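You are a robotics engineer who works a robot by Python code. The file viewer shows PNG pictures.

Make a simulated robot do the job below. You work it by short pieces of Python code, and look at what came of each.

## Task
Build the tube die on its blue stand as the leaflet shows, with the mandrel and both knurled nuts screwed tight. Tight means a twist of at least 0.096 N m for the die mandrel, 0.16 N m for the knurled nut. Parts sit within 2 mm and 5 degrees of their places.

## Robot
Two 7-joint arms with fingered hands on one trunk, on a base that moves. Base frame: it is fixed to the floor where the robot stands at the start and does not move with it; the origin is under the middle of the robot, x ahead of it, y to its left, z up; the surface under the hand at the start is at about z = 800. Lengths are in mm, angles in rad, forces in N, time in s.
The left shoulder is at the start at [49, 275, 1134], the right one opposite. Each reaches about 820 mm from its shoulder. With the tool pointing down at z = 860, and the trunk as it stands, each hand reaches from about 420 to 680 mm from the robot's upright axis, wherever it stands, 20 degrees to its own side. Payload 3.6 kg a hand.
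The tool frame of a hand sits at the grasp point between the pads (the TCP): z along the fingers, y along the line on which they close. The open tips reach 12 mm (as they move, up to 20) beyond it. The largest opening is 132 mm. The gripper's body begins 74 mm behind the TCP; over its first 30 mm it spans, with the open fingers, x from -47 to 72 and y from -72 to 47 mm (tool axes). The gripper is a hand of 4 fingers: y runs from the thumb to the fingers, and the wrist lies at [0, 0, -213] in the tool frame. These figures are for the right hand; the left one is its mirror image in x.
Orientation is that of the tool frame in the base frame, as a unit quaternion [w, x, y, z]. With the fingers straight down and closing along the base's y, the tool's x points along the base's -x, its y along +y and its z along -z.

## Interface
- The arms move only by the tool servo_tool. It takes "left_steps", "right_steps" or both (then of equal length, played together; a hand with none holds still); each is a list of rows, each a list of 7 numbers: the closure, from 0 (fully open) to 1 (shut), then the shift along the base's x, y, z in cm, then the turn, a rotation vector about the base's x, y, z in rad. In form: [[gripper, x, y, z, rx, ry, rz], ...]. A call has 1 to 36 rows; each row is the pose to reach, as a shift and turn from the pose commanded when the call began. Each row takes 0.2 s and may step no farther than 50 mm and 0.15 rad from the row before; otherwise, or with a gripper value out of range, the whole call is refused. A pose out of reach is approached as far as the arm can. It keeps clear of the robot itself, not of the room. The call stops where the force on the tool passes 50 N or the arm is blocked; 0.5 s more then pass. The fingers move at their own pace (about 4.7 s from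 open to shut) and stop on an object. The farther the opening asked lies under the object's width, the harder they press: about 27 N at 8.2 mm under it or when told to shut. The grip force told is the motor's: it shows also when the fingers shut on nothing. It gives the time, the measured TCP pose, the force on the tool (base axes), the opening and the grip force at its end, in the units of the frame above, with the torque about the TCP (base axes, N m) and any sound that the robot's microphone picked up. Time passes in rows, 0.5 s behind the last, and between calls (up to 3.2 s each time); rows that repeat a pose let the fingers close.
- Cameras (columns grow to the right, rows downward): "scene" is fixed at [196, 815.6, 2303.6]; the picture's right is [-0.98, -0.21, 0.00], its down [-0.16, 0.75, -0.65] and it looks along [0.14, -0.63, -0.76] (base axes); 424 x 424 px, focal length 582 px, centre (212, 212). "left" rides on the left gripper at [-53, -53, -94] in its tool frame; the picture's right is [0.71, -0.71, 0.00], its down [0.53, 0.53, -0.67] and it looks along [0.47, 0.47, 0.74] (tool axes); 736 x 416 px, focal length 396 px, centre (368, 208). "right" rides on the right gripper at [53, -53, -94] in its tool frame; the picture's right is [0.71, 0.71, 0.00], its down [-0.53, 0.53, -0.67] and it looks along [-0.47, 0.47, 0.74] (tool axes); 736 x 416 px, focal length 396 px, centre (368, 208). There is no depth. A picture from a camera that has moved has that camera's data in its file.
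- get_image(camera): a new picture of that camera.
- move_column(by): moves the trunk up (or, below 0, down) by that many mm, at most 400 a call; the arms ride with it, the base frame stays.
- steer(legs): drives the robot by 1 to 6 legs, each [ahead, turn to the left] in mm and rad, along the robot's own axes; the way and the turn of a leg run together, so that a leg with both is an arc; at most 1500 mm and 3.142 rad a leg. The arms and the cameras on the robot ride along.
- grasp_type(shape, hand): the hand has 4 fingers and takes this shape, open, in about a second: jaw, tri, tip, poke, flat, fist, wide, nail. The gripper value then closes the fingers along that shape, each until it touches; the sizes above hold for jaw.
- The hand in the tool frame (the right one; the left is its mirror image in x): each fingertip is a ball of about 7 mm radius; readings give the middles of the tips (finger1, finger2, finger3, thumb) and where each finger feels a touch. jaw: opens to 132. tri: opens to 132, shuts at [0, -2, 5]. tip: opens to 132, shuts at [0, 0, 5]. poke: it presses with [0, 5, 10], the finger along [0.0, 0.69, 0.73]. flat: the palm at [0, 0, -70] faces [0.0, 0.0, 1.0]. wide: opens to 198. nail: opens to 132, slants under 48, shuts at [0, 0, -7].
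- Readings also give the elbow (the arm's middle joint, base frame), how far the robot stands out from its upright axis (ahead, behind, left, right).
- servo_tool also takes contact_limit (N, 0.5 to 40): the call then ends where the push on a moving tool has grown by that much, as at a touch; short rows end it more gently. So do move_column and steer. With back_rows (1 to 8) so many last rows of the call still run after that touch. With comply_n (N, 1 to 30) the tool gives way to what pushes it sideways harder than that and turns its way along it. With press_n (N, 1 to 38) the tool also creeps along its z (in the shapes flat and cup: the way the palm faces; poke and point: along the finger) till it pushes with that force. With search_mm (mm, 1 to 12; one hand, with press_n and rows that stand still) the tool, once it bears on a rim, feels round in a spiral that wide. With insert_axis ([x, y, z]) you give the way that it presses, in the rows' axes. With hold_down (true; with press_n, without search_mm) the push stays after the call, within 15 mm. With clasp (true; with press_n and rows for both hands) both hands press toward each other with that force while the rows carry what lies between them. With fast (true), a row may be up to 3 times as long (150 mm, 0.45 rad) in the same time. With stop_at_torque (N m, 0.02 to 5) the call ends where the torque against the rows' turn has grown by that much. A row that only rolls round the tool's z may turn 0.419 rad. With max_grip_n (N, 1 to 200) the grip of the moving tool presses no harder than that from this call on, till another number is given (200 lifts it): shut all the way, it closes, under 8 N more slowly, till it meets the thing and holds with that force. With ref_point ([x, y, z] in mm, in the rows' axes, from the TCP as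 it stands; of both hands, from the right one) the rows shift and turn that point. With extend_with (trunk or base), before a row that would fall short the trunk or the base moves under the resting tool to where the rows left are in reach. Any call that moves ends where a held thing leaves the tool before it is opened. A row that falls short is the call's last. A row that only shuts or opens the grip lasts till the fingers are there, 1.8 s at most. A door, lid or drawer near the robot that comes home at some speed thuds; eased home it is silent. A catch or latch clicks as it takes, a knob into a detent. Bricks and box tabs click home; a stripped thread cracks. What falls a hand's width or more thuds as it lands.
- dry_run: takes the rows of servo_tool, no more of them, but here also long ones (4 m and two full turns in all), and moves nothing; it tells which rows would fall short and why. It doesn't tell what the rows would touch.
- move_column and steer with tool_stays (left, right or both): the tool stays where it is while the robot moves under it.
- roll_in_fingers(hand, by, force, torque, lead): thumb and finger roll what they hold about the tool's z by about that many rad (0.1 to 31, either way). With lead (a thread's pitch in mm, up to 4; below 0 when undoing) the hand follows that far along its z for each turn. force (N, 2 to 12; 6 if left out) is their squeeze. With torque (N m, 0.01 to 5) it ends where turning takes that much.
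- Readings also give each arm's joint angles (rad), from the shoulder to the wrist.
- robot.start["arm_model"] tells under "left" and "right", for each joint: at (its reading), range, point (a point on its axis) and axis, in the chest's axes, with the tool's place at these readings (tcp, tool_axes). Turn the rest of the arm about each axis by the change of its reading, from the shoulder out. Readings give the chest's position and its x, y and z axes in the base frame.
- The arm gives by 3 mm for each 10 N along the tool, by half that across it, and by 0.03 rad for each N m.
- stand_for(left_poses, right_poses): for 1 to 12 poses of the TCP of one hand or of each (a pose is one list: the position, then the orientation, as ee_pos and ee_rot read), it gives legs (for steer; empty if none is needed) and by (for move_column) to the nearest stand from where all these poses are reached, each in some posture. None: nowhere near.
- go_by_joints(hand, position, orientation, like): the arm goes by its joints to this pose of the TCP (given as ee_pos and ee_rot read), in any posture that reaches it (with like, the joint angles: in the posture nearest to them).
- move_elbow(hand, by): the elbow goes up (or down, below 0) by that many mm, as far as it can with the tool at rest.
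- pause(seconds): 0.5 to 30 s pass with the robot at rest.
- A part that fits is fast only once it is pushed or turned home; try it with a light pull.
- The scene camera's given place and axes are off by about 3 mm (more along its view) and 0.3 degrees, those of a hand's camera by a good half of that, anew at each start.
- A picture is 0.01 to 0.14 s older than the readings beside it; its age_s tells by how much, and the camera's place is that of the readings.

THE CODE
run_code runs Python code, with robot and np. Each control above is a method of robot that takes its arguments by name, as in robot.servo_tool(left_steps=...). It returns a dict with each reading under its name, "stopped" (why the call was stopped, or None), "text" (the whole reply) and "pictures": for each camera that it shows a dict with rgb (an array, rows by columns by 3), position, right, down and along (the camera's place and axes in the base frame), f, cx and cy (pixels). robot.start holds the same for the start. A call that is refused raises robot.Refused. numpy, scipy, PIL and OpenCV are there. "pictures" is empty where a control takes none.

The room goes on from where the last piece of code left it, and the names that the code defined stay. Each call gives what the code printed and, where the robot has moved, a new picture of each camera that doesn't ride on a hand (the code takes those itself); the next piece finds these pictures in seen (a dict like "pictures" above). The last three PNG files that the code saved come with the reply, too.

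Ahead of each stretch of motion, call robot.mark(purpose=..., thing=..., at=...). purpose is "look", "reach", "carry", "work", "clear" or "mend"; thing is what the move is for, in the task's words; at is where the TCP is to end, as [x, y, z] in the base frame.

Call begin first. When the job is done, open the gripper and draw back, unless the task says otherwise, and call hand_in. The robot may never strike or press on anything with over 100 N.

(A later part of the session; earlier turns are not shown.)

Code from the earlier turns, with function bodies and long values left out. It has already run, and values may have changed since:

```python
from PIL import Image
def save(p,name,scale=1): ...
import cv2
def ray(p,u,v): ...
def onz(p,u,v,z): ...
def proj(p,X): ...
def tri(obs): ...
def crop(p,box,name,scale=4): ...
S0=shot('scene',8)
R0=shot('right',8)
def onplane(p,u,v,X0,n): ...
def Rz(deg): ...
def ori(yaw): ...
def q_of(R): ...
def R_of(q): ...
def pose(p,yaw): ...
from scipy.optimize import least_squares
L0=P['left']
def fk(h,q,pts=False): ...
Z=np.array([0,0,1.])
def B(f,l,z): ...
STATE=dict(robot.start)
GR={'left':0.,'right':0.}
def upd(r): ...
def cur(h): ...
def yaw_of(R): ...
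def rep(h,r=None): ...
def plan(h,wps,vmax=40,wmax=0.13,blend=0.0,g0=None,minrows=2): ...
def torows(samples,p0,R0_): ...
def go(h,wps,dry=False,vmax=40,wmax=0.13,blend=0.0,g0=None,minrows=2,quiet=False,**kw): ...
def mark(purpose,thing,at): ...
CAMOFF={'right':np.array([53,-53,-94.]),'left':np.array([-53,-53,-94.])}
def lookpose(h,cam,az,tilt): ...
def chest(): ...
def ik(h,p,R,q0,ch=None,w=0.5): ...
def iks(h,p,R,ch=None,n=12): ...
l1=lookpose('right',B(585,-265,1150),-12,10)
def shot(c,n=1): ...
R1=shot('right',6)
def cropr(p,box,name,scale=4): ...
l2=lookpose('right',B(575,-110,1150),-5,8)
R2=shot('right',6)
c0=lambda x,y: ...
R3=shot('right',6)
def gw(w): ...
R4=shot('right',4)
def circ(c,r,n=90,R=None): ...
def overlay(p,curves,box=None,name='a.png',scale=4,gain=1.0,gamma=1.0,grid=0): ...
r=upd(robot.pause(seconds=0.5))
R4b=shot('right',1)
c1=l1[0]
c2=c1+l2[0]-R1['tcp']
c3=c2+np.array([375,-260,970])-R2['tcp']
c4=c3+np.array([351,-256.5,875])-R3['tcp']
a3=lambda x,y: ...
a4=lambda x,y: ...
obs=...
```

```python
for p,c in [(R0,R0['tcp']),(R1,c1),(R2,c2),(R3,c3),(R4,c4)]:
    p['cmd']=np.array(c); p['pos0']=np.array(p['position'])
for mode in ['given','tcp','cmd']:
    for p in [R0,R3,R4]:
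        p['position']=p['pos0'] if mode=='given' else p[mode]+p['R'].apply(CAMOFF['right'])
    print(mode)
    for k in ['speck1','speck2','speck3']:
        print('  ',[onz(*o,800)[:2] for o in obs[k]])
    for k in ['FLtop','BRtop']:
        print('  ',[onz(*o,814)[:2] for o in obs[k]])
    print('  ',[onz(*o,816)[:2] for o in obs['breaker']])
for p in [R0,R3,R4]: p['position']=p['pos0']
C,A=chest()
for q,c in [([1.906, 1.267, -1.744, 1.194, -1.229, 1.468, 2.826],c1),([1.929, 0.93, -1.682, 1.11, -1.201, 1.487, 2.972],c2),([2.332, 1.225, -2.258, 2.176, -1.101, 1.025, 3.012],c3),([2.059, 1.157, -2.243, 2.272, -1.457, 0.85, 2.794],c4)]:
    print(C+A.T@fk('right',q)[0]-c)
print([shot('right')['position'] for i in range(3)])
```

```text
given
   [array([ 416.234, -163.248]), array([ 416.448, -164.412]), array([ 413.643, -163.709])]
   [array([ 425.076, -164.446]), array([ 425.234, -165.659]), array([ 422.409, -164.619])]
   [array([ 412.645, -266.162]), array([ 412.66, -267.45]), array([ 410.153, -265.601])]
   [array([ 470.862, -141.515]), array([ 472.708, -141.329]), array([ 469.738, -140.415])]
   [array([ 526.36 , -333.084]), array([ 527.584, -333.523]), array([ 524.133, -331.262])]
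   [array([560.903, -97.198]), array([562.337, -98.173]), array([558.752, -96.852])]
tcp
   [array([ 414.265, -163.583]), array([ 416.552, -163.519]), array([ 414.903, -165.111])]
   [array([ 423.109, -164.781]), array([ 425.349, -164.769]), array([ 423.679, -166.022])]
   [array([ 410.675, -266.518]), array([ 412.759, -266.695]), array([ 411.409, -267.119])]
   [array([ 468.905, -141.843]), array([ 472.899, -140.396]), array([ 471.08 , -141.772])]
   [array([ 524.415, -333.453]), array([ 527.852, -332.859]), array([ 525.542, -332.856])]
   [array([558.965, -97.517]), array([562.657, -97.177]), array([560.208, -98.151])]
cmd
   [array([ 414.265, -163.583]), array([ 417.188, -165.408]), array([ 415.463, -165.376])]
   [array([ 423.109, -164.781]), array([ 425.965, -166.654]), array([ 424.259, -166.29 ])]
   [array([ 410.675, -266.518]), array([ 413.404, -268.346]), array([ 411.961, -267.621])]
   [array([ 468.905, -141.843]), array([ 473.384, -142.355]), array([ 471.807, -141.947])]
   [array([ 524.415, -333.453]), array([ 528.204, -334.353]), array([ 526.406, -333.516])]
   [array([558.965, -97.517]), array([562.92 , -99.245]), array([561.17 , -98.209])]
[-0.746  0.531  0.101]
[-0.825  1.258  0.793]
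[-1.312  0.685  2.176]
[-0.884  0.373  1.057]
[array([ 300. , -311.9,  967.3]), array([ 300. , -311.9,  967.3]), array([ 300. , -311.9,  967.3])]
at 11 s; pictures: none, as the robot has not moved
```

```python
from scipy.ndimage import map_coordinates, gaussian_filter
def arc(p,c,r,a0,a1,n=None,R=None):
    """angles in deg, measured from the direction away from the camera (0=far side,180=near side)"""
    c=np.array(c,float); d=c-p['position']; b=np.arctan2(d[1],d[0])
    n=n or max(4,int(abs(a1-a0)/4)); t=b+np.radians(np.linspace(a0,a1,n))
    e=np.stack([np.cos(t),np.sin(t),0*t],1)*r
    return c+(e if R is None else R.apply(e))
def edges(p,X,w=3,thr=3):
    uv=proj(p,X); tg=np.gradient(uv,axis=0); tg/=np.linalg.norm(tg,axis=1)[:,None]; nn=np.stack([tg[:,1],-tg[:,0]],1)
    s=np.arange(-w-0.5,w+0.51,0.125); out=[]
    for a,n,t in zip(uv,nn,tg):
        if not(2<a[0]<p['rgb'].shape[1]-2 and 2<a[1]<p['rgb'].shape[0]-2): continue
        v=0
        for k in(-1,0,1):
            pts=a+k*t+np.outer(s,n)-0.5
            v=v+np.stack([map_coordinates(p['rgb'][:,:,c],[pts[:,1],pts[:,0]],order=1,mode='nearest') for c in range(3)],1)/3
        g=np.linalg.norm(v[8:]-v[:-8],axis=1); g=gaussian_filter(g,2); i=np.argmax(g)
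        if 0<i<len(g)-1 and g[i]>thr: out.append(a+s[4:-4][i]*n)
    return np.array(out).reshape(-1,2)
def backz(p,uv,z):
    d=p['along']+np.outer((uv[:,0]-p['cx'])/p['f'],p['right'])+np.outer((uv[:,1]-p['cy'])/p['f'],p['down'])
    return p['position']+d*((z-p['position'][2])/d[:,2])[:,None]
def fitc(p,c,r,arcs=((0,356),),fixr=False,ws=(4,2,1.5),thr=3,v=True):
    """fit a level circle: z fixed & r free, or r fixed & z free"""
    c=np.array(c,float); r0=r
    for w in ws:
        uv=np.vstack([edges(p,arc(p,c,r,*a),w,thr) for a in arcs]); X=backz(p,uv,c[2])
        s=least_squares(lambda x:np.hypot(X[:,0]-x[0],X[:,1]-x[1])-x[2],[c[0],c[1],r],loss='soft_l1',f_scale=0.15)
        c[:2]=s.x[:2]; r=s.x[2]
    if fixr: c=p['position']+(c-p['position'])*r0/r; r=r0
    if v: print('  circle',c,'r %.2f'%r,'n',len(uv),'mad %.2f'%np.median(abs(s.fun)))
    return c,r
def cpts(p,pts,z):
    X=backz(p,np.array(pts,float),z)
    s=least_squares(lambda x:np.hypot(X[:,0]-x[0],X[:,1]-x[1])-x[2],[*X.mean(0)[:2],10]); return np.array([*s.x[:2],z]),s.x[2]
def tcpc(p): return p['position']-p['R'].apply(CAMOFF[p['hand']])
c,r=cpts(R4,[a4(597,420)[1:],a4(1183,420)[1:],a4(888,684)[1:],a4(888,145)[1:]],828); print(c,r)
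o=fitc(R4,c,r,[(-100,100)]); i_=fitc(R4,c,24.5,[(120,240)]); b=fitc(R4,[c[0],c[1],800],28,[(120,240)]); bi=fitc(R4,[c[0],c[1],800],24.5,[(-70,70)])
print(tcpc(R4))
overlay(R4,[circ(*o),circ(*i_),circ(*b),circ(*bi)],(280,0,470,200),'a.png',5)
c,r=cpts(R3,[a3(516,835)[1:],a3(855,840)[1:],a3(686,963)[1:],a3(680,715)[1:]],856); print(c,r)
o=fitc(R3,c,r,[(-90,90)]); b=fitc(R3,[c[0],c[1],814],24,[(110,250)]); hh=fitc(R3,[c[0],c[1],849],7.3)
overlay(R3,[circ(*o),circ(*b),circ(*hh),circ(o[0]+[0,0,1],18.5)],(280,140,400,260),'b.png',8)
```

```text
[ 349.512 -254.223  828.   ] 28.450146926993526
  circle [ 349.802 -253.926  828.   ] r 28.13 n 50 mad 0.03
  circle [ 349.263 -254.666  828.   ] r 24.39 n 27 mad 0.02
  circle [ 350.179 -253.6    800.   ] r 28.63 n 30 mad 0.01
  circle [ 350.444 -253.217  800.   ] r 25.05 n 35 mad 0.02
[ 350.469 -255.93   873.809]
[ 497.68  -237.792  856.   ] 24.79031945510599
  circle [ 498.394 -237.54   856.   ] r 24.45 n 44 mad 0.09
  circle [ 501.305 -237.185  814.   ] r 25.19 n 35 mad 0.10
  circle [ 498.446 -237.951  849.   ] r 7.50 n 89 mad 0.01
at 11 s; pictures: a.png, b.png
```

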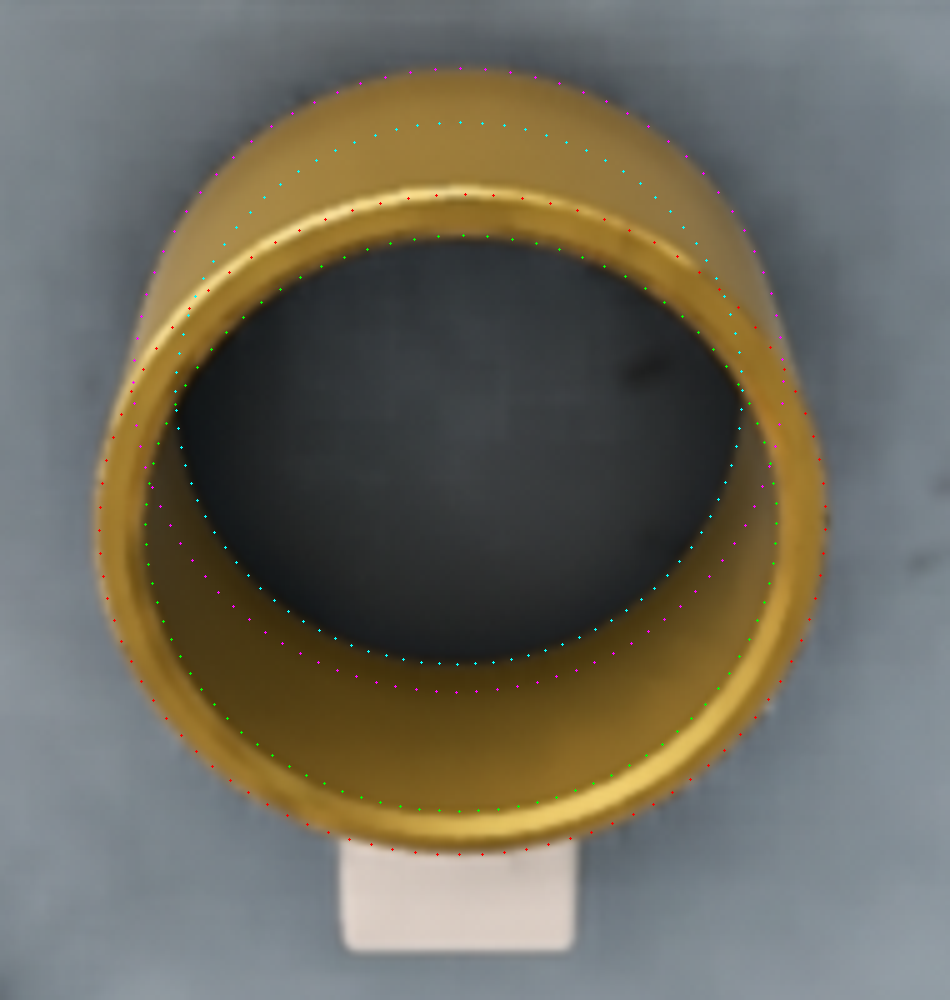

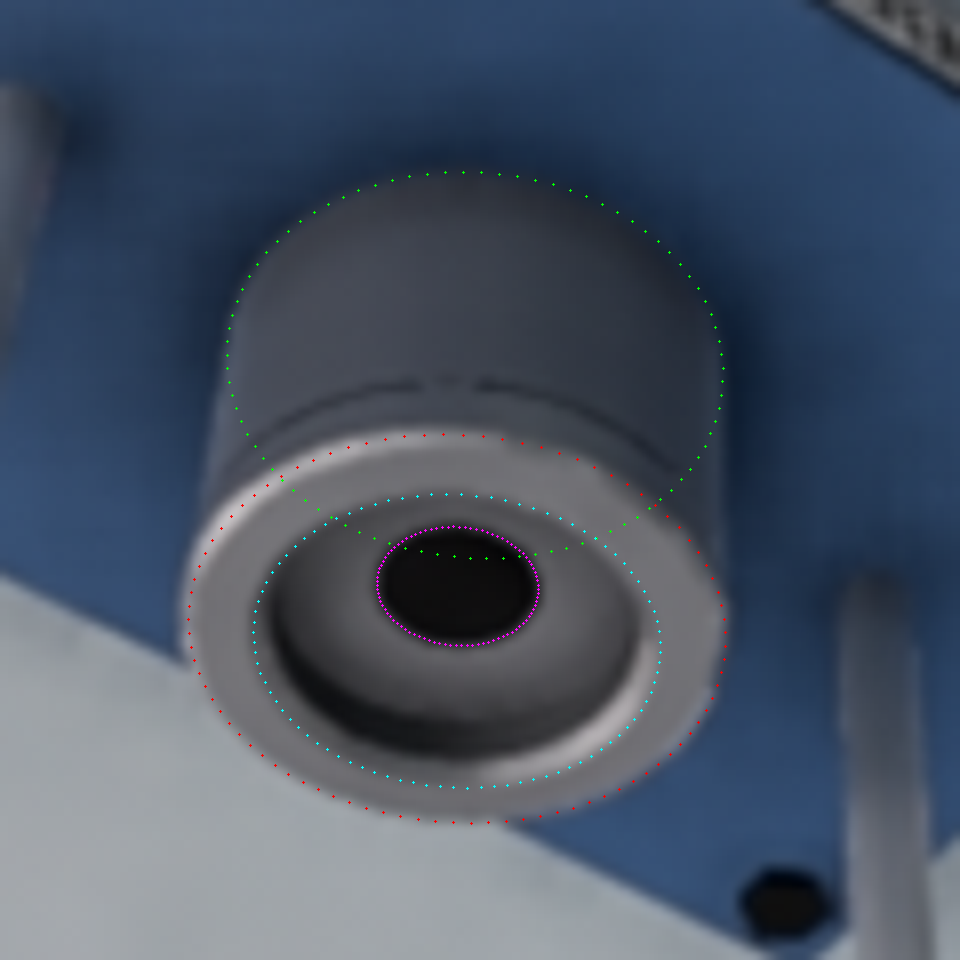

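```python
CMD={'right':(c4.copy(),ori(3)),'left':(np.array([351.2,-53.3,1103.6]),ori(0))}
def meas(h): return np.array(STATE[h+'_ee_pos'],float),R_of(STATE[h+'_ee_rot'])
def cur(h): return CMD[h][0].copy(),CMD[h][1]
def shot(c,n=1):
    ps=[robot.get_image(camera=c)['pictures'][c] for i in range(n)]
    p=dict(ps[-1]); p['rgb']=np.mean([q['rgb'].astype(float) for q in ps],axis=0)
    if c!='scene':
        p['tcp'],p['R']=meas(c); p['tips']=STATE[c+'_fingertips']; p['hand']=c; p['cmd']=CMD[c][0].copy()
        p['pos0']=np.array(p['position']); p['position']=p['cmd']+p['R'].apply(CAMOFF[c])
    return p
def rep(h,r=None):
    r=r or STATE; p,R=meas(h)
    print(h,'stop:',r.get('stopped'),'| cmd',CMD[h][0].round(1),'pos',p,'yaw %.1f'%yaw_of(R),'zaxis',R.apply([0,0,1]),'F',STATE[h+'_ft_force'],'T',STATE[h+'_wrist_torque'],'open',STATE[h+'_opening'],'grip',STATE[h+'_grasp_force'],'q',np.round(STATE[h+'_joint angles'],2),'t',STATE['clock'])
    known=['clock','_ee_pos','_ee_rot','_ft_force','_wrist_torque','_opening','_grasp_force','_shape','_fingertips','_joint angles','_elbow','trunk travel','robot x','stands out','chest ']
    for ln in r.get('text','').split('\n'):
        if not any(k in ln.split(':')[0] for k in known): print('    >',ln)
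def go(h,wps,g=None,dry=False,vmax=40,wmax=0.13,blend=0.0,minrows=2,hold=0,quiet=False,**kw):
    g=GR[h] if g is None else g
    sm=plan(h,[w[:2] for w in wps],vmax,wmax,blend,g,minrows); sm+=[sm[-1]]*hold; p0,R0_=cur(h)
    if dry:
        if len(sm)>36: sm=[sm[int(i)] for i in np.linspace(0,len(sm)-1,36).round()]
        r=robot.dry_run(**{h+'_steps':torows(sm,p0,R0_)}); print(len(sm),r['text'].split('\n')[0]); return r
    while sm:
        ch=sm[:36]; sm=sm[36:]
        r=upd(robot.servo_tool(**{h+'_steps':torows(ch,p0,R0_)},**kw)); GR[h]=g
        p0,R0_=ch[-1][:2]; CMD[h]=(p0.copy(),R0_)
        if r['stopped']: break
    if r['stopped'] or 'press_n' in kw or 'comply_n' in kw or np.linalg.norm(meas(h)[0]-p0)>6: CMD[h]=meas(h)
    if not quiet: rep(h,r)
    return r
def grip(h,g,n=1,**kw):
    r=upd(robot.servo_tool(**{h+'_steps':[[g,0,0,0,0,0,0]]*n},**kw)); GR[h]=g
    if 'press_n' in kw or 'comply_n' in kw: CMD[h]=meas(h)
    rep(h,r); print('    tips',STATE[h+'_fingertips']); return r
tgt=c4+[-0.3,2.4,0]; tgt[2]=821.5
go('right',[(tgt,ori(3))],g=gw(80),vmax=25)
R5=shot('right',1)
grip('right',1,3,max_grip_n=15)
R6=shot('right',3); save(R6,'a.png',2)
```

```text
right stop: None | cmd [ 351.6 -255.7  821.5] pos [ 350.3 -254.5  820.6] yaw 3.0 zaxis [-0.     0.002 -1.   ] F [-0.5, -0.2, 0.9] T [0.0, 0.0, -0.01] open 78.8 grip 0.0 q [ 1.84  1.11 -2.15  2.24 -1.65  0.85  2.91] t 12.4
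    > right joints allow a turn about the tool's z of: [0.0, -5.934]
right stop: None | cmd [ 351.6 -255.7  821.5] pos [ 350.4 -254.5  820.5] yaw 2.9 zaxis [-0.002  0.002 -1.   ] F [-0.6, 1.1, -0.3] T [0.01, -0.01, -0.01] open 53.3 grip 15.0 q [ 1.84  1.11 -2.15  2.23 -1.65  0.85  2.91] t 14.4
    > left_mean force: [-0.04, -0.1, -0.03]
    > right_mean force: [0.05, 0.09, -0.1]
    > right_touch: [[29.3, -0.7, 5.0], [0.8, 28.4, 4.7], [-27.7, 0.7, 3.4], [1.3, -28.7, 5.4]]
    > right joints allow a turn about the tool's z of: [0.0, -5.934]
    tips [[34.4, -0.5, 5.1], [0.3, 33.1, 4.7], [-30.8, -0.2, 4.3], [0.6, -32.2, 5.0]]
at 14 s; pictures: scene, a.png
```

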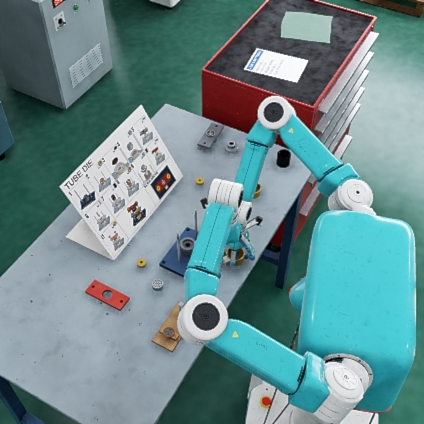

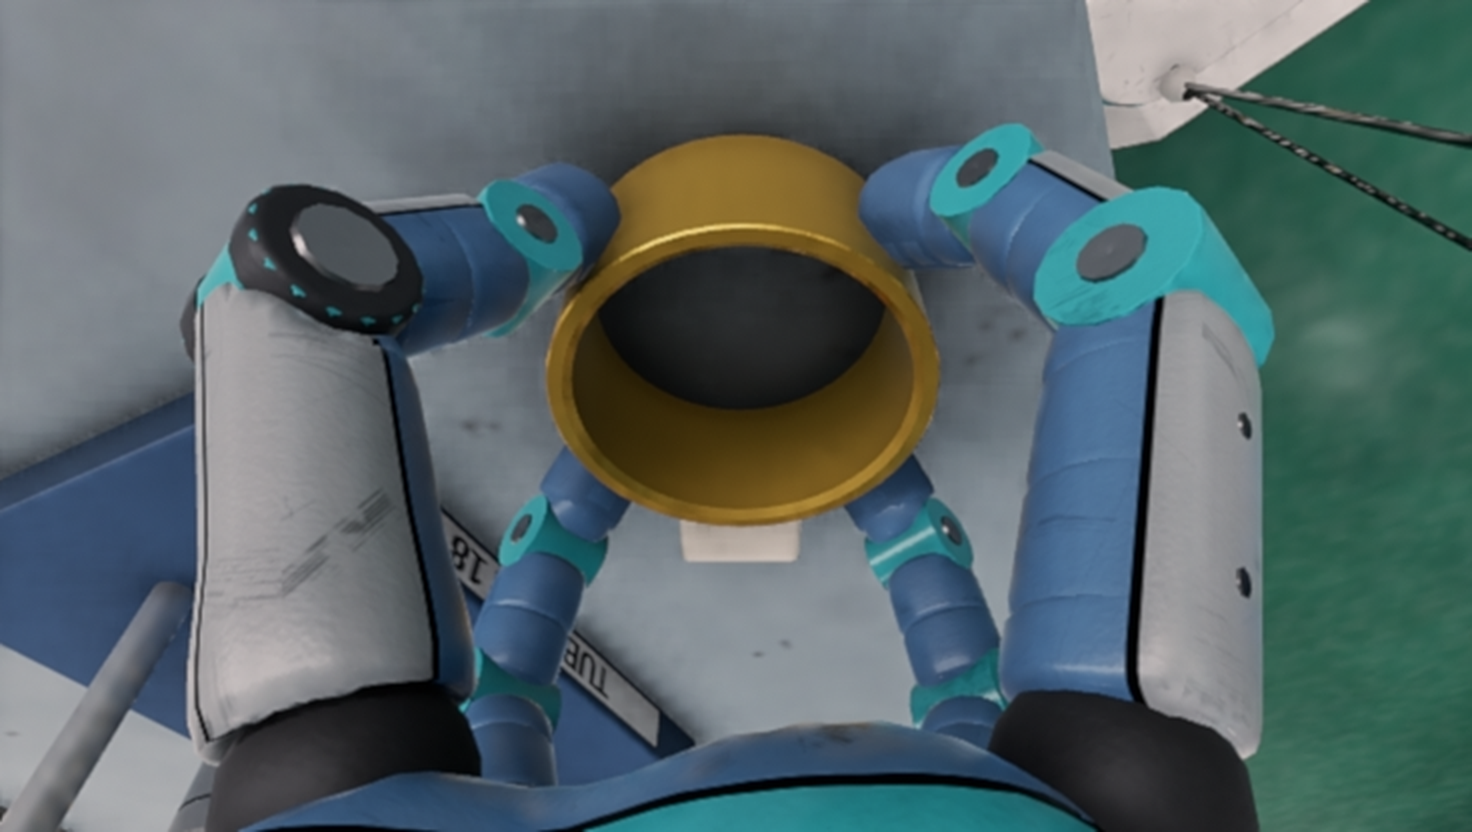

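```python
def intool(p,X): return p['R'].inv().apply(np.array(X)-p['cmd'])
h2=lambda pts:[(x/2,y/2) for x,y in pts]
c,r=cpts(R6,h2([(547,370),(940,370),(742,526),(742,222)]),826.5)
o=fitc(R6,c,r,[(-100,100)]); b=fitc(R6,[c[0],c[1],800],28.5,[(130,230)]); bi=fitc(R6,[c[0],c[1],800],25,[(-60,60)])
print(intool(R6,o[0]),intool(R6,b[0]),intool(R6,bi[0]))
SC=np.array([499.3,-238.5,0])
wps=[([352,-255.7,900],ori(20)),([400,-250,995],ori(85)),(SC+[0,0,1000],ori(118.3)),(SC+[0,0,965],ori(118.3))]
go('right',wps,dry=True,blend=0.7)
mark('carry','heater band',SC+[0,0,837])
go('right',wps,blend=0.6)
R7=shot('right',3); save(R7,'a.png',2)
```

```text
circle [ 352.233 -253.463  826.5  ] r 28.69 n 50 mad 0.08
  circle [ 351.851 -254.03   800.   ] r 28.67 n 22 mad 0.02
  circle [ 352.369 -253.563  800.   ] r 25.21 n 30 mad 0.01
[-0.738  2.223 -4.997] [-0.38   1.622 21.503] [-0.92   2.061 21.503]
19 every row is in reach
right stop: None | cmd [ 499.3 -238.5  965. ] pos [ 499.2 -237.9  964.9] yaw 118.0 zaxis [-0.001  0.003 -1.   ] F [-0.1, 0.3, -1.0] T [-0.02, -0.03, 0.0] open 53.1 grip 15.1 q [ 1.88  1.04 -1.78  1.64 -1.18  1.31  0.37] t 18.7
    > right_touch: [[30.2, -0.3, 5.0], [1.0, 29.5, 5.5], [-28.1, 0.4, 5.2], [1.1, -29.4, 5.1]]
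    > right joints allow a turn about the tool's z of: [2.967, -3.316]
at 19 s; pictures: scene, a.png
```

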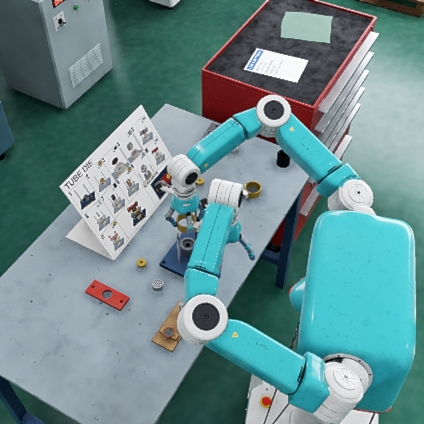

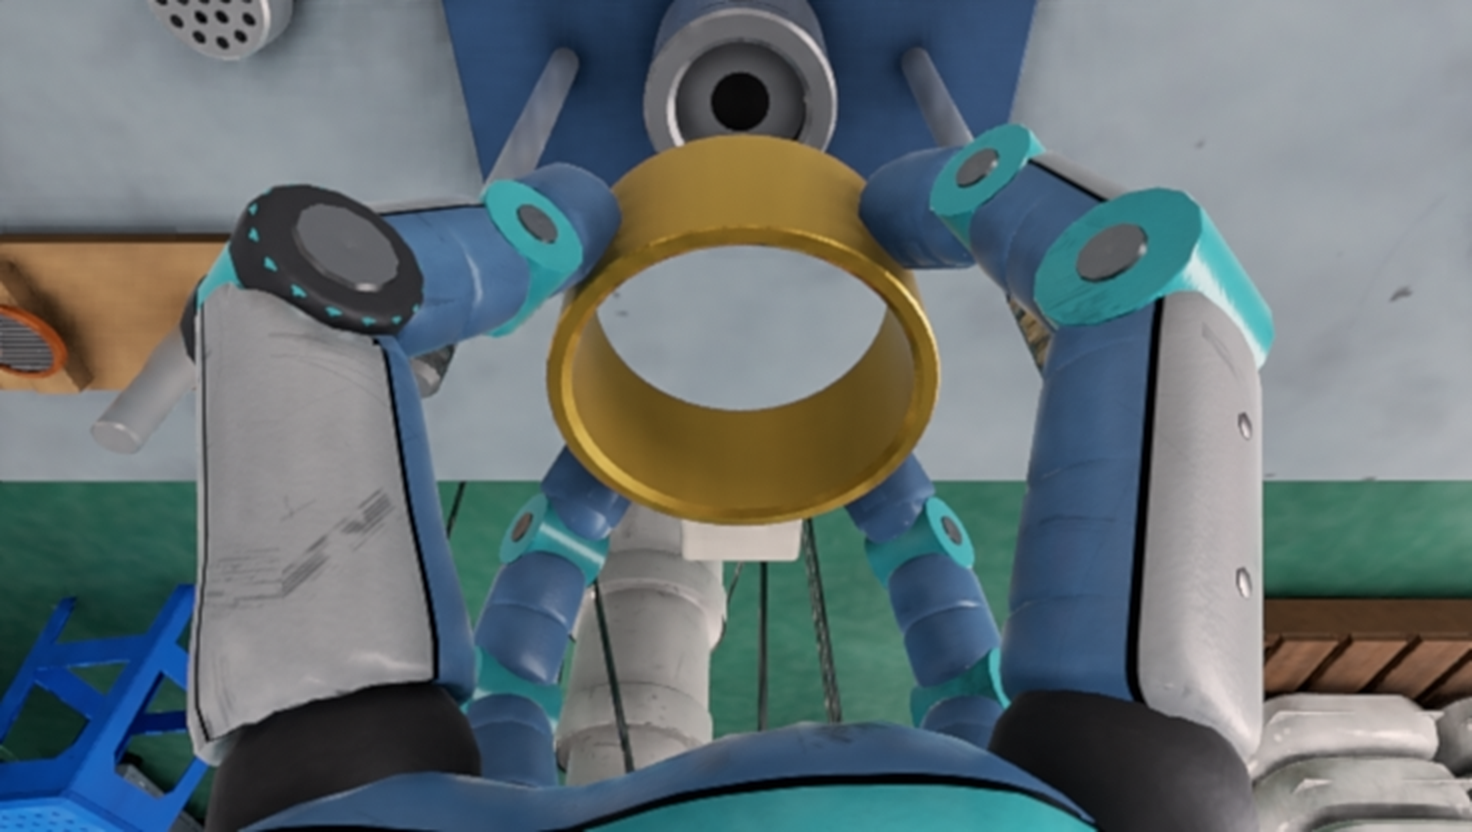

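```python
c,r=cpts(R7,h2([(711,101),(770,101),(740,72),(740,130)]),849); hh7=fitc(R7,c,r)
o7=fitc(R7,[c[0],c[1],856],24.5,[(50,110),(250,310)])
for p in [R0,R3,R4]: p['position']=p['cmd']+p['R'].apply(CAMOFF['right'])
hh3=fitc(R3,[499,-239,849],7.5)
c,r=cpts(R7,h2([(547,370),(940,370),(742,526),(742,222)]),970)
o=fitc(R7,c,r,[(-100,100)]); b=fitc(R7,[c[0],c[1],943.5],28.5,[(130,230)]); bi=fitc(R7,[c[0],c[1],943.5],25,[(-60,60)])
print(intool(R7,o[0]),intool(R7,b[0]),intool(R7,bi[0]), intool(R7,hh7[0]))
print('ring on table')
for p in [R4,R5,R6]:
    fitc(p,[351.9,-254.5,800],28.5,[(130,230)]);fitc(p,[351.9,-254.5,800],25,[(-60,60)]); print(p['pos0']-p['position'],p['tcp']-p['cmd'])
print(onz(R7,566/2,62/2,816),onz(R7,916/2,62/2,816))
overlay(R7,[circ(*hh7),circ(*o7)],(260,0,480,100),'a.png',6)
```

```text
circle [ 496.129 -239.095  849.   ] r 7.63 n 89 mad 0.02
  circle [ 496.283 -239.161  856.   ] r 24.67 n 23 mad 0.05
  circle [ 499.069 -238.882  849.   ] r 7.49 n 89 mad 0.01
  circle [ 497.283 -239.208  970.   ] r 28.65 n 50 mad 0.09
  circle [ 497.944 -239.488  943.5  ] r 28.55 n 23 mad 0.06
  circle [ 497.344 -239.22   943.5  ] r 25.44 n 30 mad 0.03
[-0.335  2.11  -5.001] [ 0.295  1.676 21.498] [-0.224  2.079 21.499] [ -0.644   3.159 116.   ]
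ring on table
  circle [ 351.797 -255.573  800.   ] r 28.75 n 25 mad 0.01
  circle [ 352.089 -255.13   800.   ] r 25.09 n 30 mad 0.02
[-1.428  2.18  -0.581] [-0.297  0.61  -0.39 ]
  circle [ 351.933 -255.365  800.   ] r 28.67 n 25 mad 0.01
  circle [ 352.284 -254.924  800.   ] r 25.16 n 30 mad 0.02
[-0.628  0.68   0.109] [-1.297  1.21  -0.9  ]
  circle [ 351.809 -254.069  800.   ] r 28.62 n 22 mad 0.03
  circle [ 352.373 -253.56   800.   ] r 25.21 n 30 mad 0.01
[-0.604  0.675  0.006] [-1.197  1.21  -1.   ]
[ 510.587 -190.101  816.   ] [ 480.656 -288.524  816.   ]
at 19 s; pictures: a.png
```

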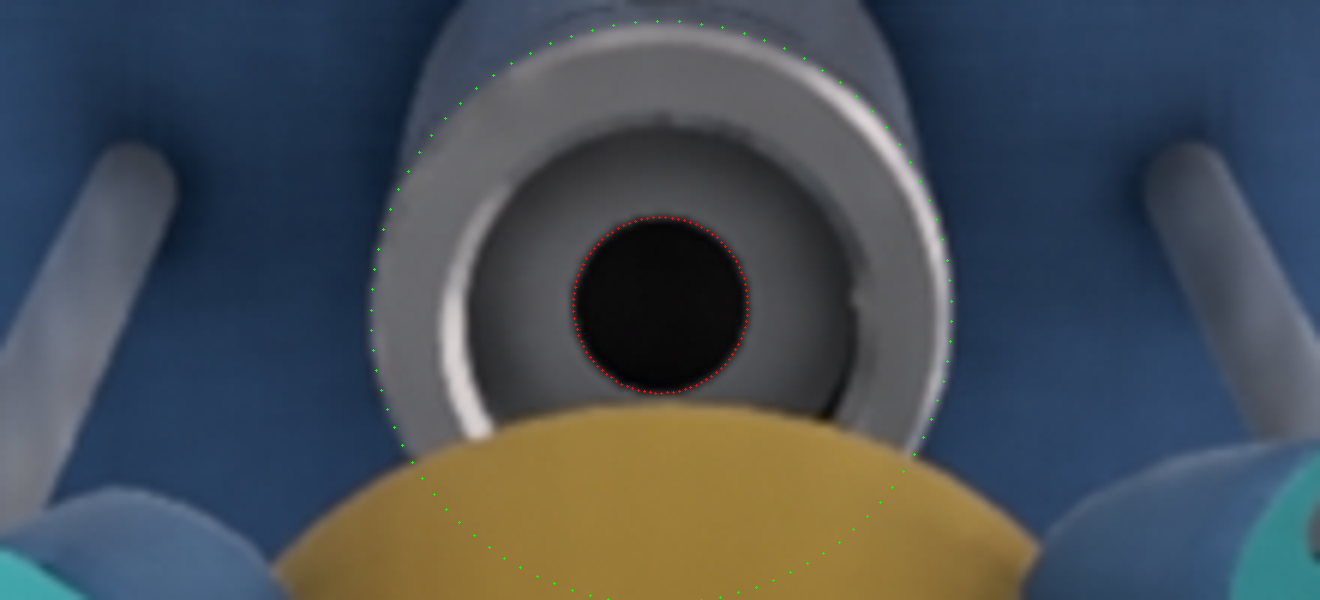

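```python
go('right',[([498.2,-238.4,925],None)],vmax=25,quiet=True)
go('right',[([498.2,-238.4,882],None)],vmax=10,contact_limit=4)
R8=shot('right',3)
hh8=fitc(R8,[496.1,-239.1,849],7.5,[(-120,120)])
bi=fitc(R8,[496.2,-239.1,860.5],25.2,[(-60,60)],ws=(1.5,1))
overlay(R8,[circ([496.1,-239.1,849],7.5),circ([496.2,-239.1,856],24.6),circ([496.2,-239.1,816],25)],(220,0,520,300),'a.png',4)
```

```text
right stop: None | cmd [ 498.2 -238.4  882. ] pos [ 497.7 -238.4  882. ] yaw 118.0 zaxis [ 0.  0. -1.] F [0.5, -0.6, -1.3] T [0.0, 0.0, 0.0] open 53.3 grip 15.0 q [ 1.76  0.98 -1.84  1.65 -1.28  1.14  0.42] t 22.3
    > right_touch: [[30.6, 0.1, 4.7], [1.1, 28.9, 5.5], [-28.5, -0.3, 4.9], [0.8, -29.6, 5.1]]
    > right joints allow a turn about the tool's z of: [2.967, -3.316]
  circle [ 495.967 -239.209  849.   ] r 7.75 n 56 mad 0.02
  circle [ 495.999 -238.874  860.5  ] r 25.46 n 30 mad 0.01
at 22 s; pictures: scene, a.png
```

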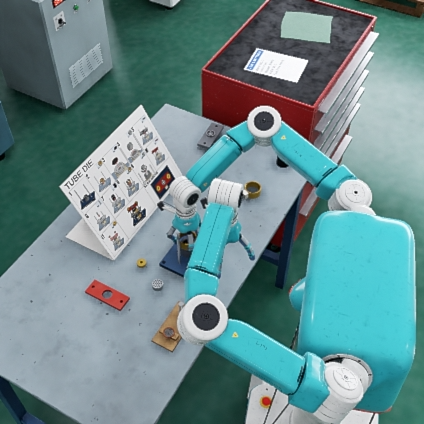

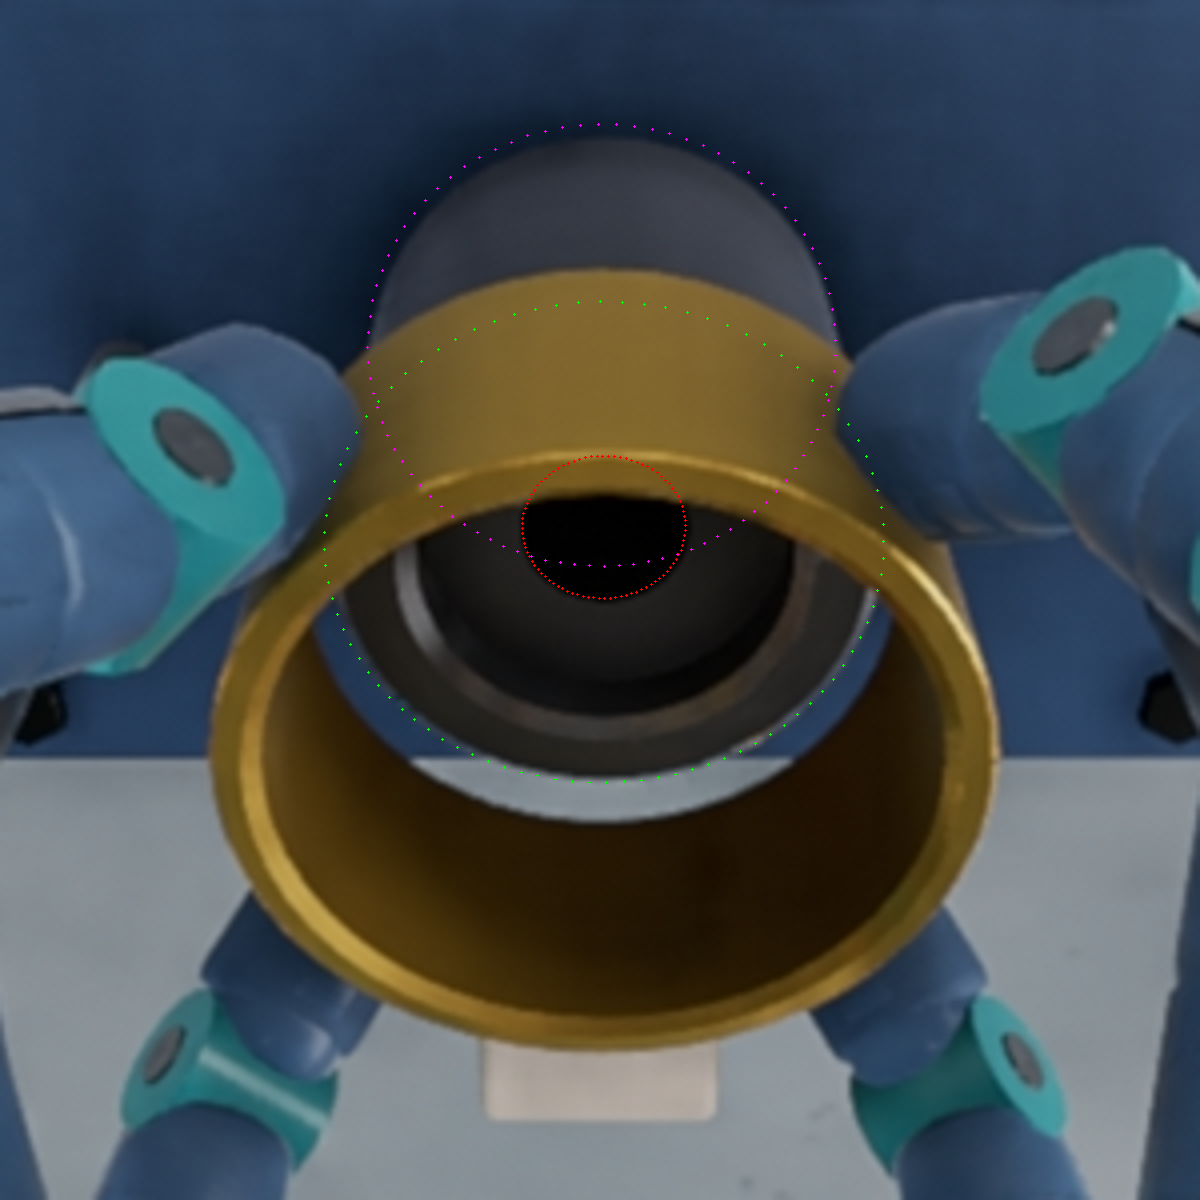

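```python
go('right',[([498.2,-238.7,876],None),([498.2,-238.7,835],None)],vmax=4,contact_limit=5)
R9=shot('right',3); overlay(R9,[],None,'a.png',2)
```

```text
right stop: stopped in row 14 (right hand): the force on the tool changed by as much as was asked; the commanded pose now lies on the row's line, as far along as the tool got | cmd [ 497.6 -238.8  836.6] pos [ 497.6 -238.8  836.6] yaw 118.0 zaxis [-0.001  0.003 -1.   ] F [-0.9, 0.9, -0.7] T [0.05, -0.06, -0.01] open 53.5 grip 15.1 q [ 1.68  0.94 -1.86  1.63 -1.35  1.07  0.43] t 26.1
    > right_touch: [[29.4, -0.3, 5.6], [1.0, 28.6, 5.4], [-28.1, -0.5, 4.9], [0.5, -28.7, 4.6]]
    > right joints allow a turn about the tool's z of: [2.967, -3.316]
    > stopped in row 14 (right hand): the force on the tool changed by as much as was asked; the commanded pose now lies on the row's line, as far along as the tool got
at 26 s; pictures: scene, a.png
```

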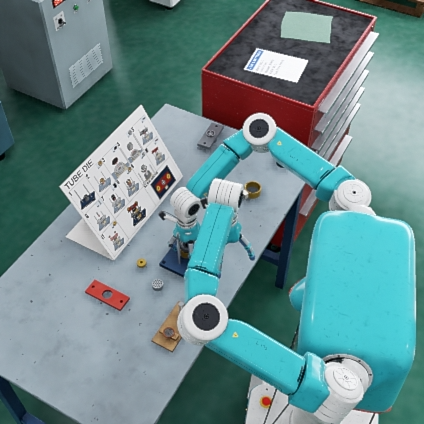

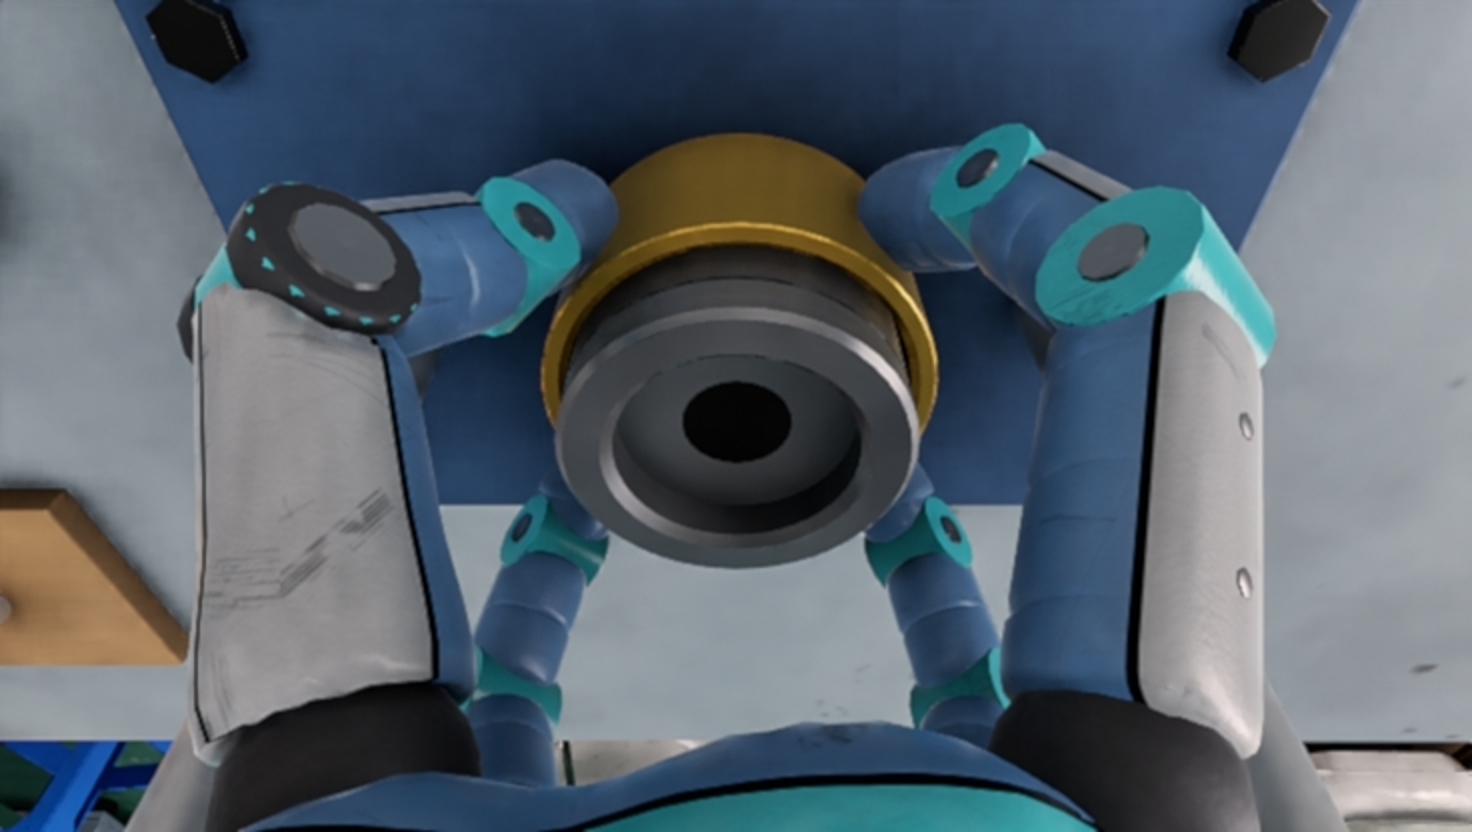

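```python
CMD['right']=(np.array([498.2,-238.7,836.9]),ori(118.3))
mark('clear','heater band',[498.2,-238.7,1020])
grip('right',gw(72),1)
R10=shot('right',3)
go('right',[([498.2,-238.7,1020],None)],vmax=30)
R11=shot('right',3)
c,r=cpts(R10,h2([(683,421),(791,421),(737,381),(737,462)]),849); hh10=fitc(R10,c,r)
hh11=fitc(R11,[496.1,-239.1,849],7.6)
print(tri([(p,*proj(p,h[0])) for p,h in [(R7,hh7),(R8,hh8),(R10,hh10),(R11,hh11)]]))
o=fitc(R10,[c[0],c[1],855.5],24.6,[(-90,90)])
for pts,z in [([(599,440),(876,440),(738,548)],856.5),([(613,440),(862,440),(738,533),(738,356)],855),([(738,504),(660,484),(816,484)],849)]:
    print(cpts(R10,h2(pts),z))
overlay(R10,[circ(*hh10),circ(*o)],None,'a.png',2);overlay(R11,[circ(*hh11)],None,'b.png',2)
```

```text
right stop: None | cmd [ 498.2 -238.7  836.9] pos [ 498.6 -237.6  835.8] yaw 118.0 zaxis [-0.001  0.003 -1.   ] F [0.0, 0.9, -0.4] T [0.02, 0.01, 0.02] open 71.5 grip 0.1 q [ 1.68  0.94 -1.86  1.62 -1.34  1.07  0.43] t 27.3
    > left_mean force: [0.21, 0.19, -0.21]
    > right_mean force: [-1.0, 0.12, 0.16]
    > right joints allow a turn about the tool's z of: [2.967, -3.316]
    tips [[41.1, 0.4, 5.5], [-0.1, 43.0, 5.8], [-43.1, 0.0, 5.4], [0.0, -41.7, 5.3]]
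right stop: None | cmd [ 498.2 -238.7 1020. ] pos [ 497.9 -239.2 1020.4] yaw 118.0 zaxis [-0.001  0.003 -1.   ] F [0.4, -0.1, 0.1] T [0.03, -0.01, -0.03] open 71.4 grip 0.0 q [ 1.96  1.06 -1.74  1.6  -1.12  1.42  0.34] t 29.6
    > right joints allow a turn about the tool's z of: [2.967, -3.316]
  circle [ 496.632 -238.756  849.   ] r 7.67 n 89 mad 0.02
  circle [ 495.833 -238.553  849.   ] r 7.61 n 89 mad 0.03
(array([ 495.617, -238.759,  848.019]), [np.float64(0.29427397728835686), np.float64(0.36139475105587093), np.float64(0.2855417927130779), np.float64(0.28865679730380306)])
  circle [ 496.281 -238.714  855.5  ] r 24.29 n 45 mad 0.08
(array([ 498.261, -239.099,  856.5  ]), np.float64(18.356835112403388))
(array([ 498.106, -239.054,  855.   ]), np.float64(16.603891861703975))
(array([ 498.743, -239.334,  849.   ]), np.float64(17.555430961479097))
at 30 s; pictures: scene, a.png, b.png
```

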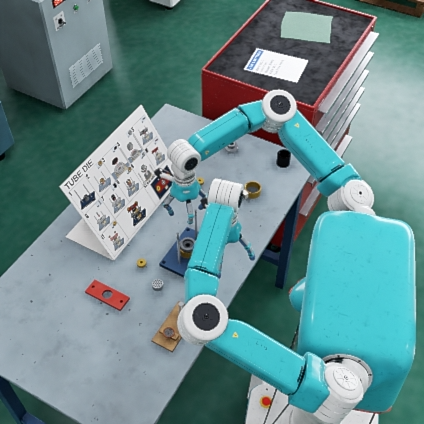

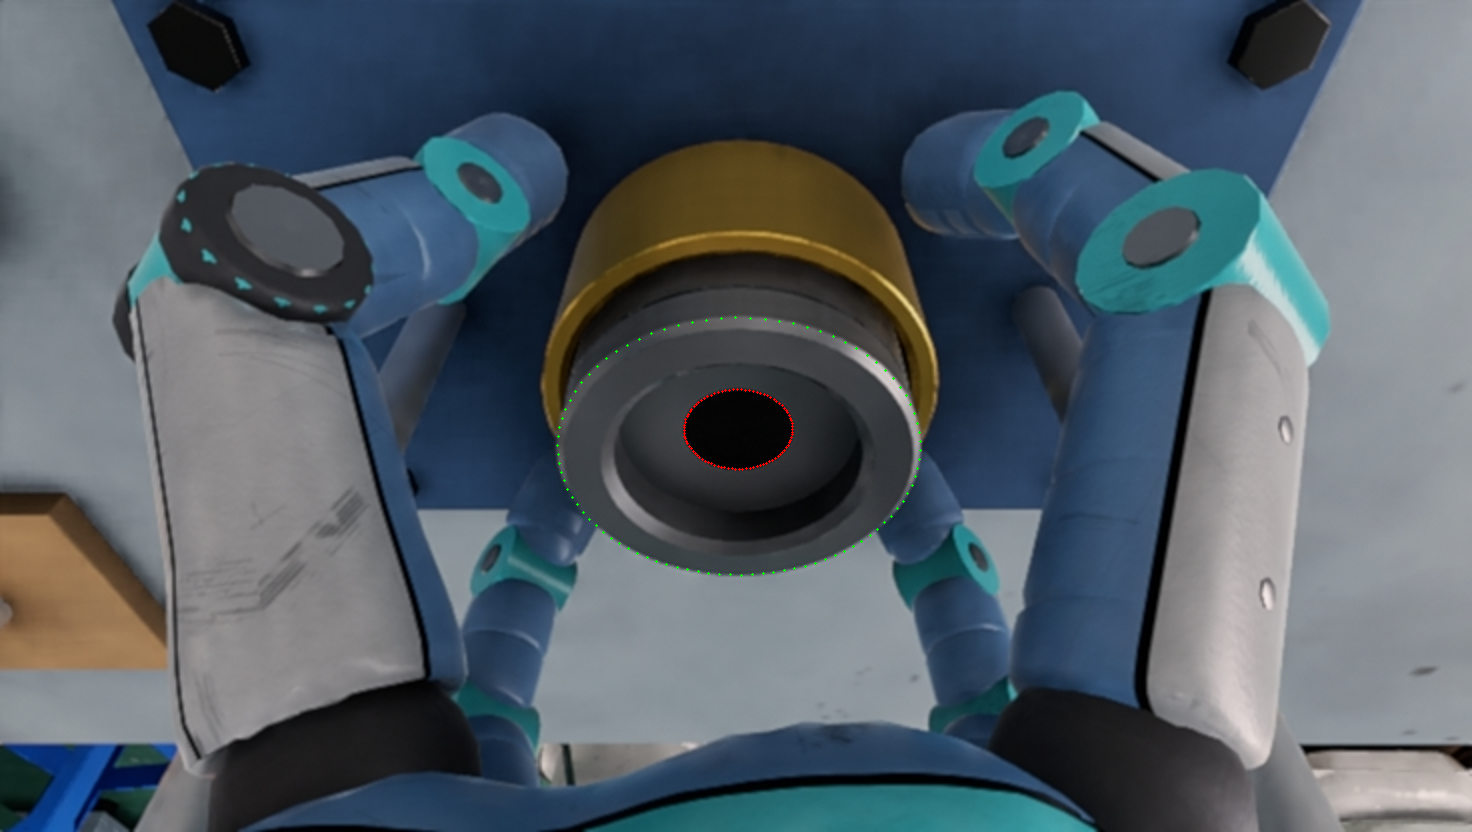

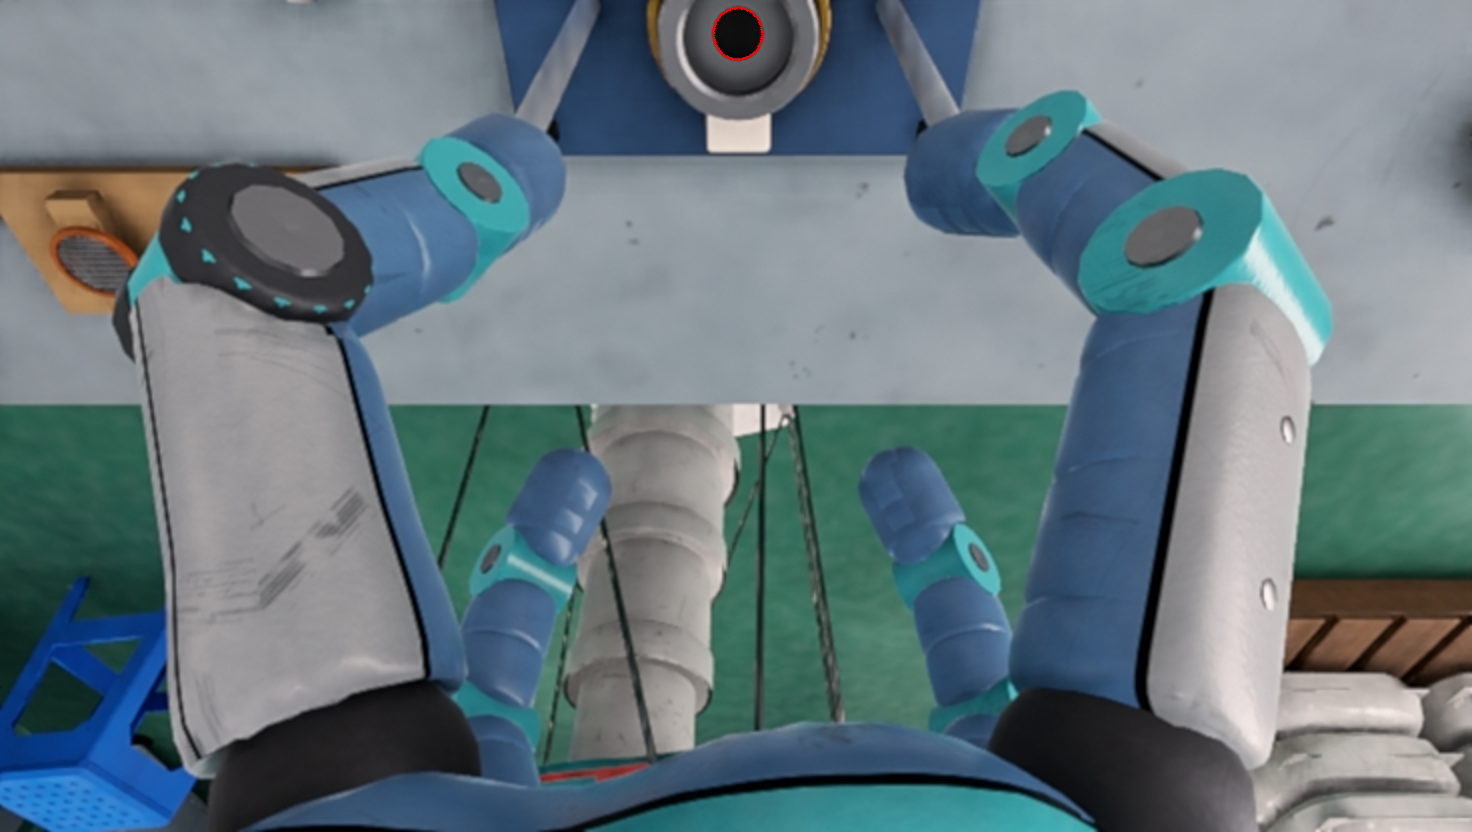

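```python
def line2(pa,a,pb,b,z):
    rows=[];rhs=[]
    for p,s in [(pa,a),(pb,b)]:
        n=np.cross(ray(p,s[0][0]/2,s[0][1]/2)[1],ray(p,s[1][0]/2,s[1][1]/2)[1]); rows.append(n); rhs.append(n@p['position'])
    rows.append(Z); rhs.append(z); return np.linalg.solve(np.array(rows),rhs)
for z in [300,600,700,800,900]:
    print(z,line2(L0,[(742,65),(790,538)],R11,[(487,407),(441,567)],z),line2(L0,[(742,65),(1122,362)],R11,[(579,407),(653,760)],z))
an=np.radians(-17.0); F=np.array([np.cos(an),np.sin(an),0]); L=np.array([-F[1],F[0],0])
print('edge',onz(R11,10,202,800)@F,onz(R11,700,202,800)@F)
X,e=tri([c0(993,1015),(R7,116/2,437/2)]); print('mandrel top',X,e,X@F,X@L)
X,e=tri([c0(1011,1016),(R11,98/2,262/2),(S0,506/3,995/3)]); print('screen',X,e,X@F,X@L)
print(SC@F,SC@L)
S1=shot('scene',4); crop(S1,(0,280,300,424),'a.png',5)
overlay(R11,[],(0,70,120,170),'b.png',8); overlay(R7,[],(0,105,120,240),'c.png',8)
```

```text
300 [287.185  20.416 300.   ] [166.979  93.559 300.   ]
600 [158.596 112.302 600.   ] [140.441  11.565 600.   ]
700 [115.733 142.931 700.   ] [131.595 -15.767 700.   ]
800 [ 72.87 173.56 800.  ] [122.749 -43.098 800.   ]
900 [ 30.007 204.189 900.   ] [113.903 -70.43  900.   ]
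edge 346.3981026444862 347.88296034801084
mandrel top [459.587 -13.836 872.051] [np.float64(1.7442896560415933), np.float64(1.7442896560417396)] 443.55009689542237 121.13893315440313
screen [482.253  50.846 820.882] [np.float64(1.8800821038673639), np.float64(2.3419129456756522), np.float64(3.977406719337913)] 446.3154008834135 189.621343979868
547.2136162287163 -82.09749212912148
at 30 s; pictures: a.png, b.png, c.png
```

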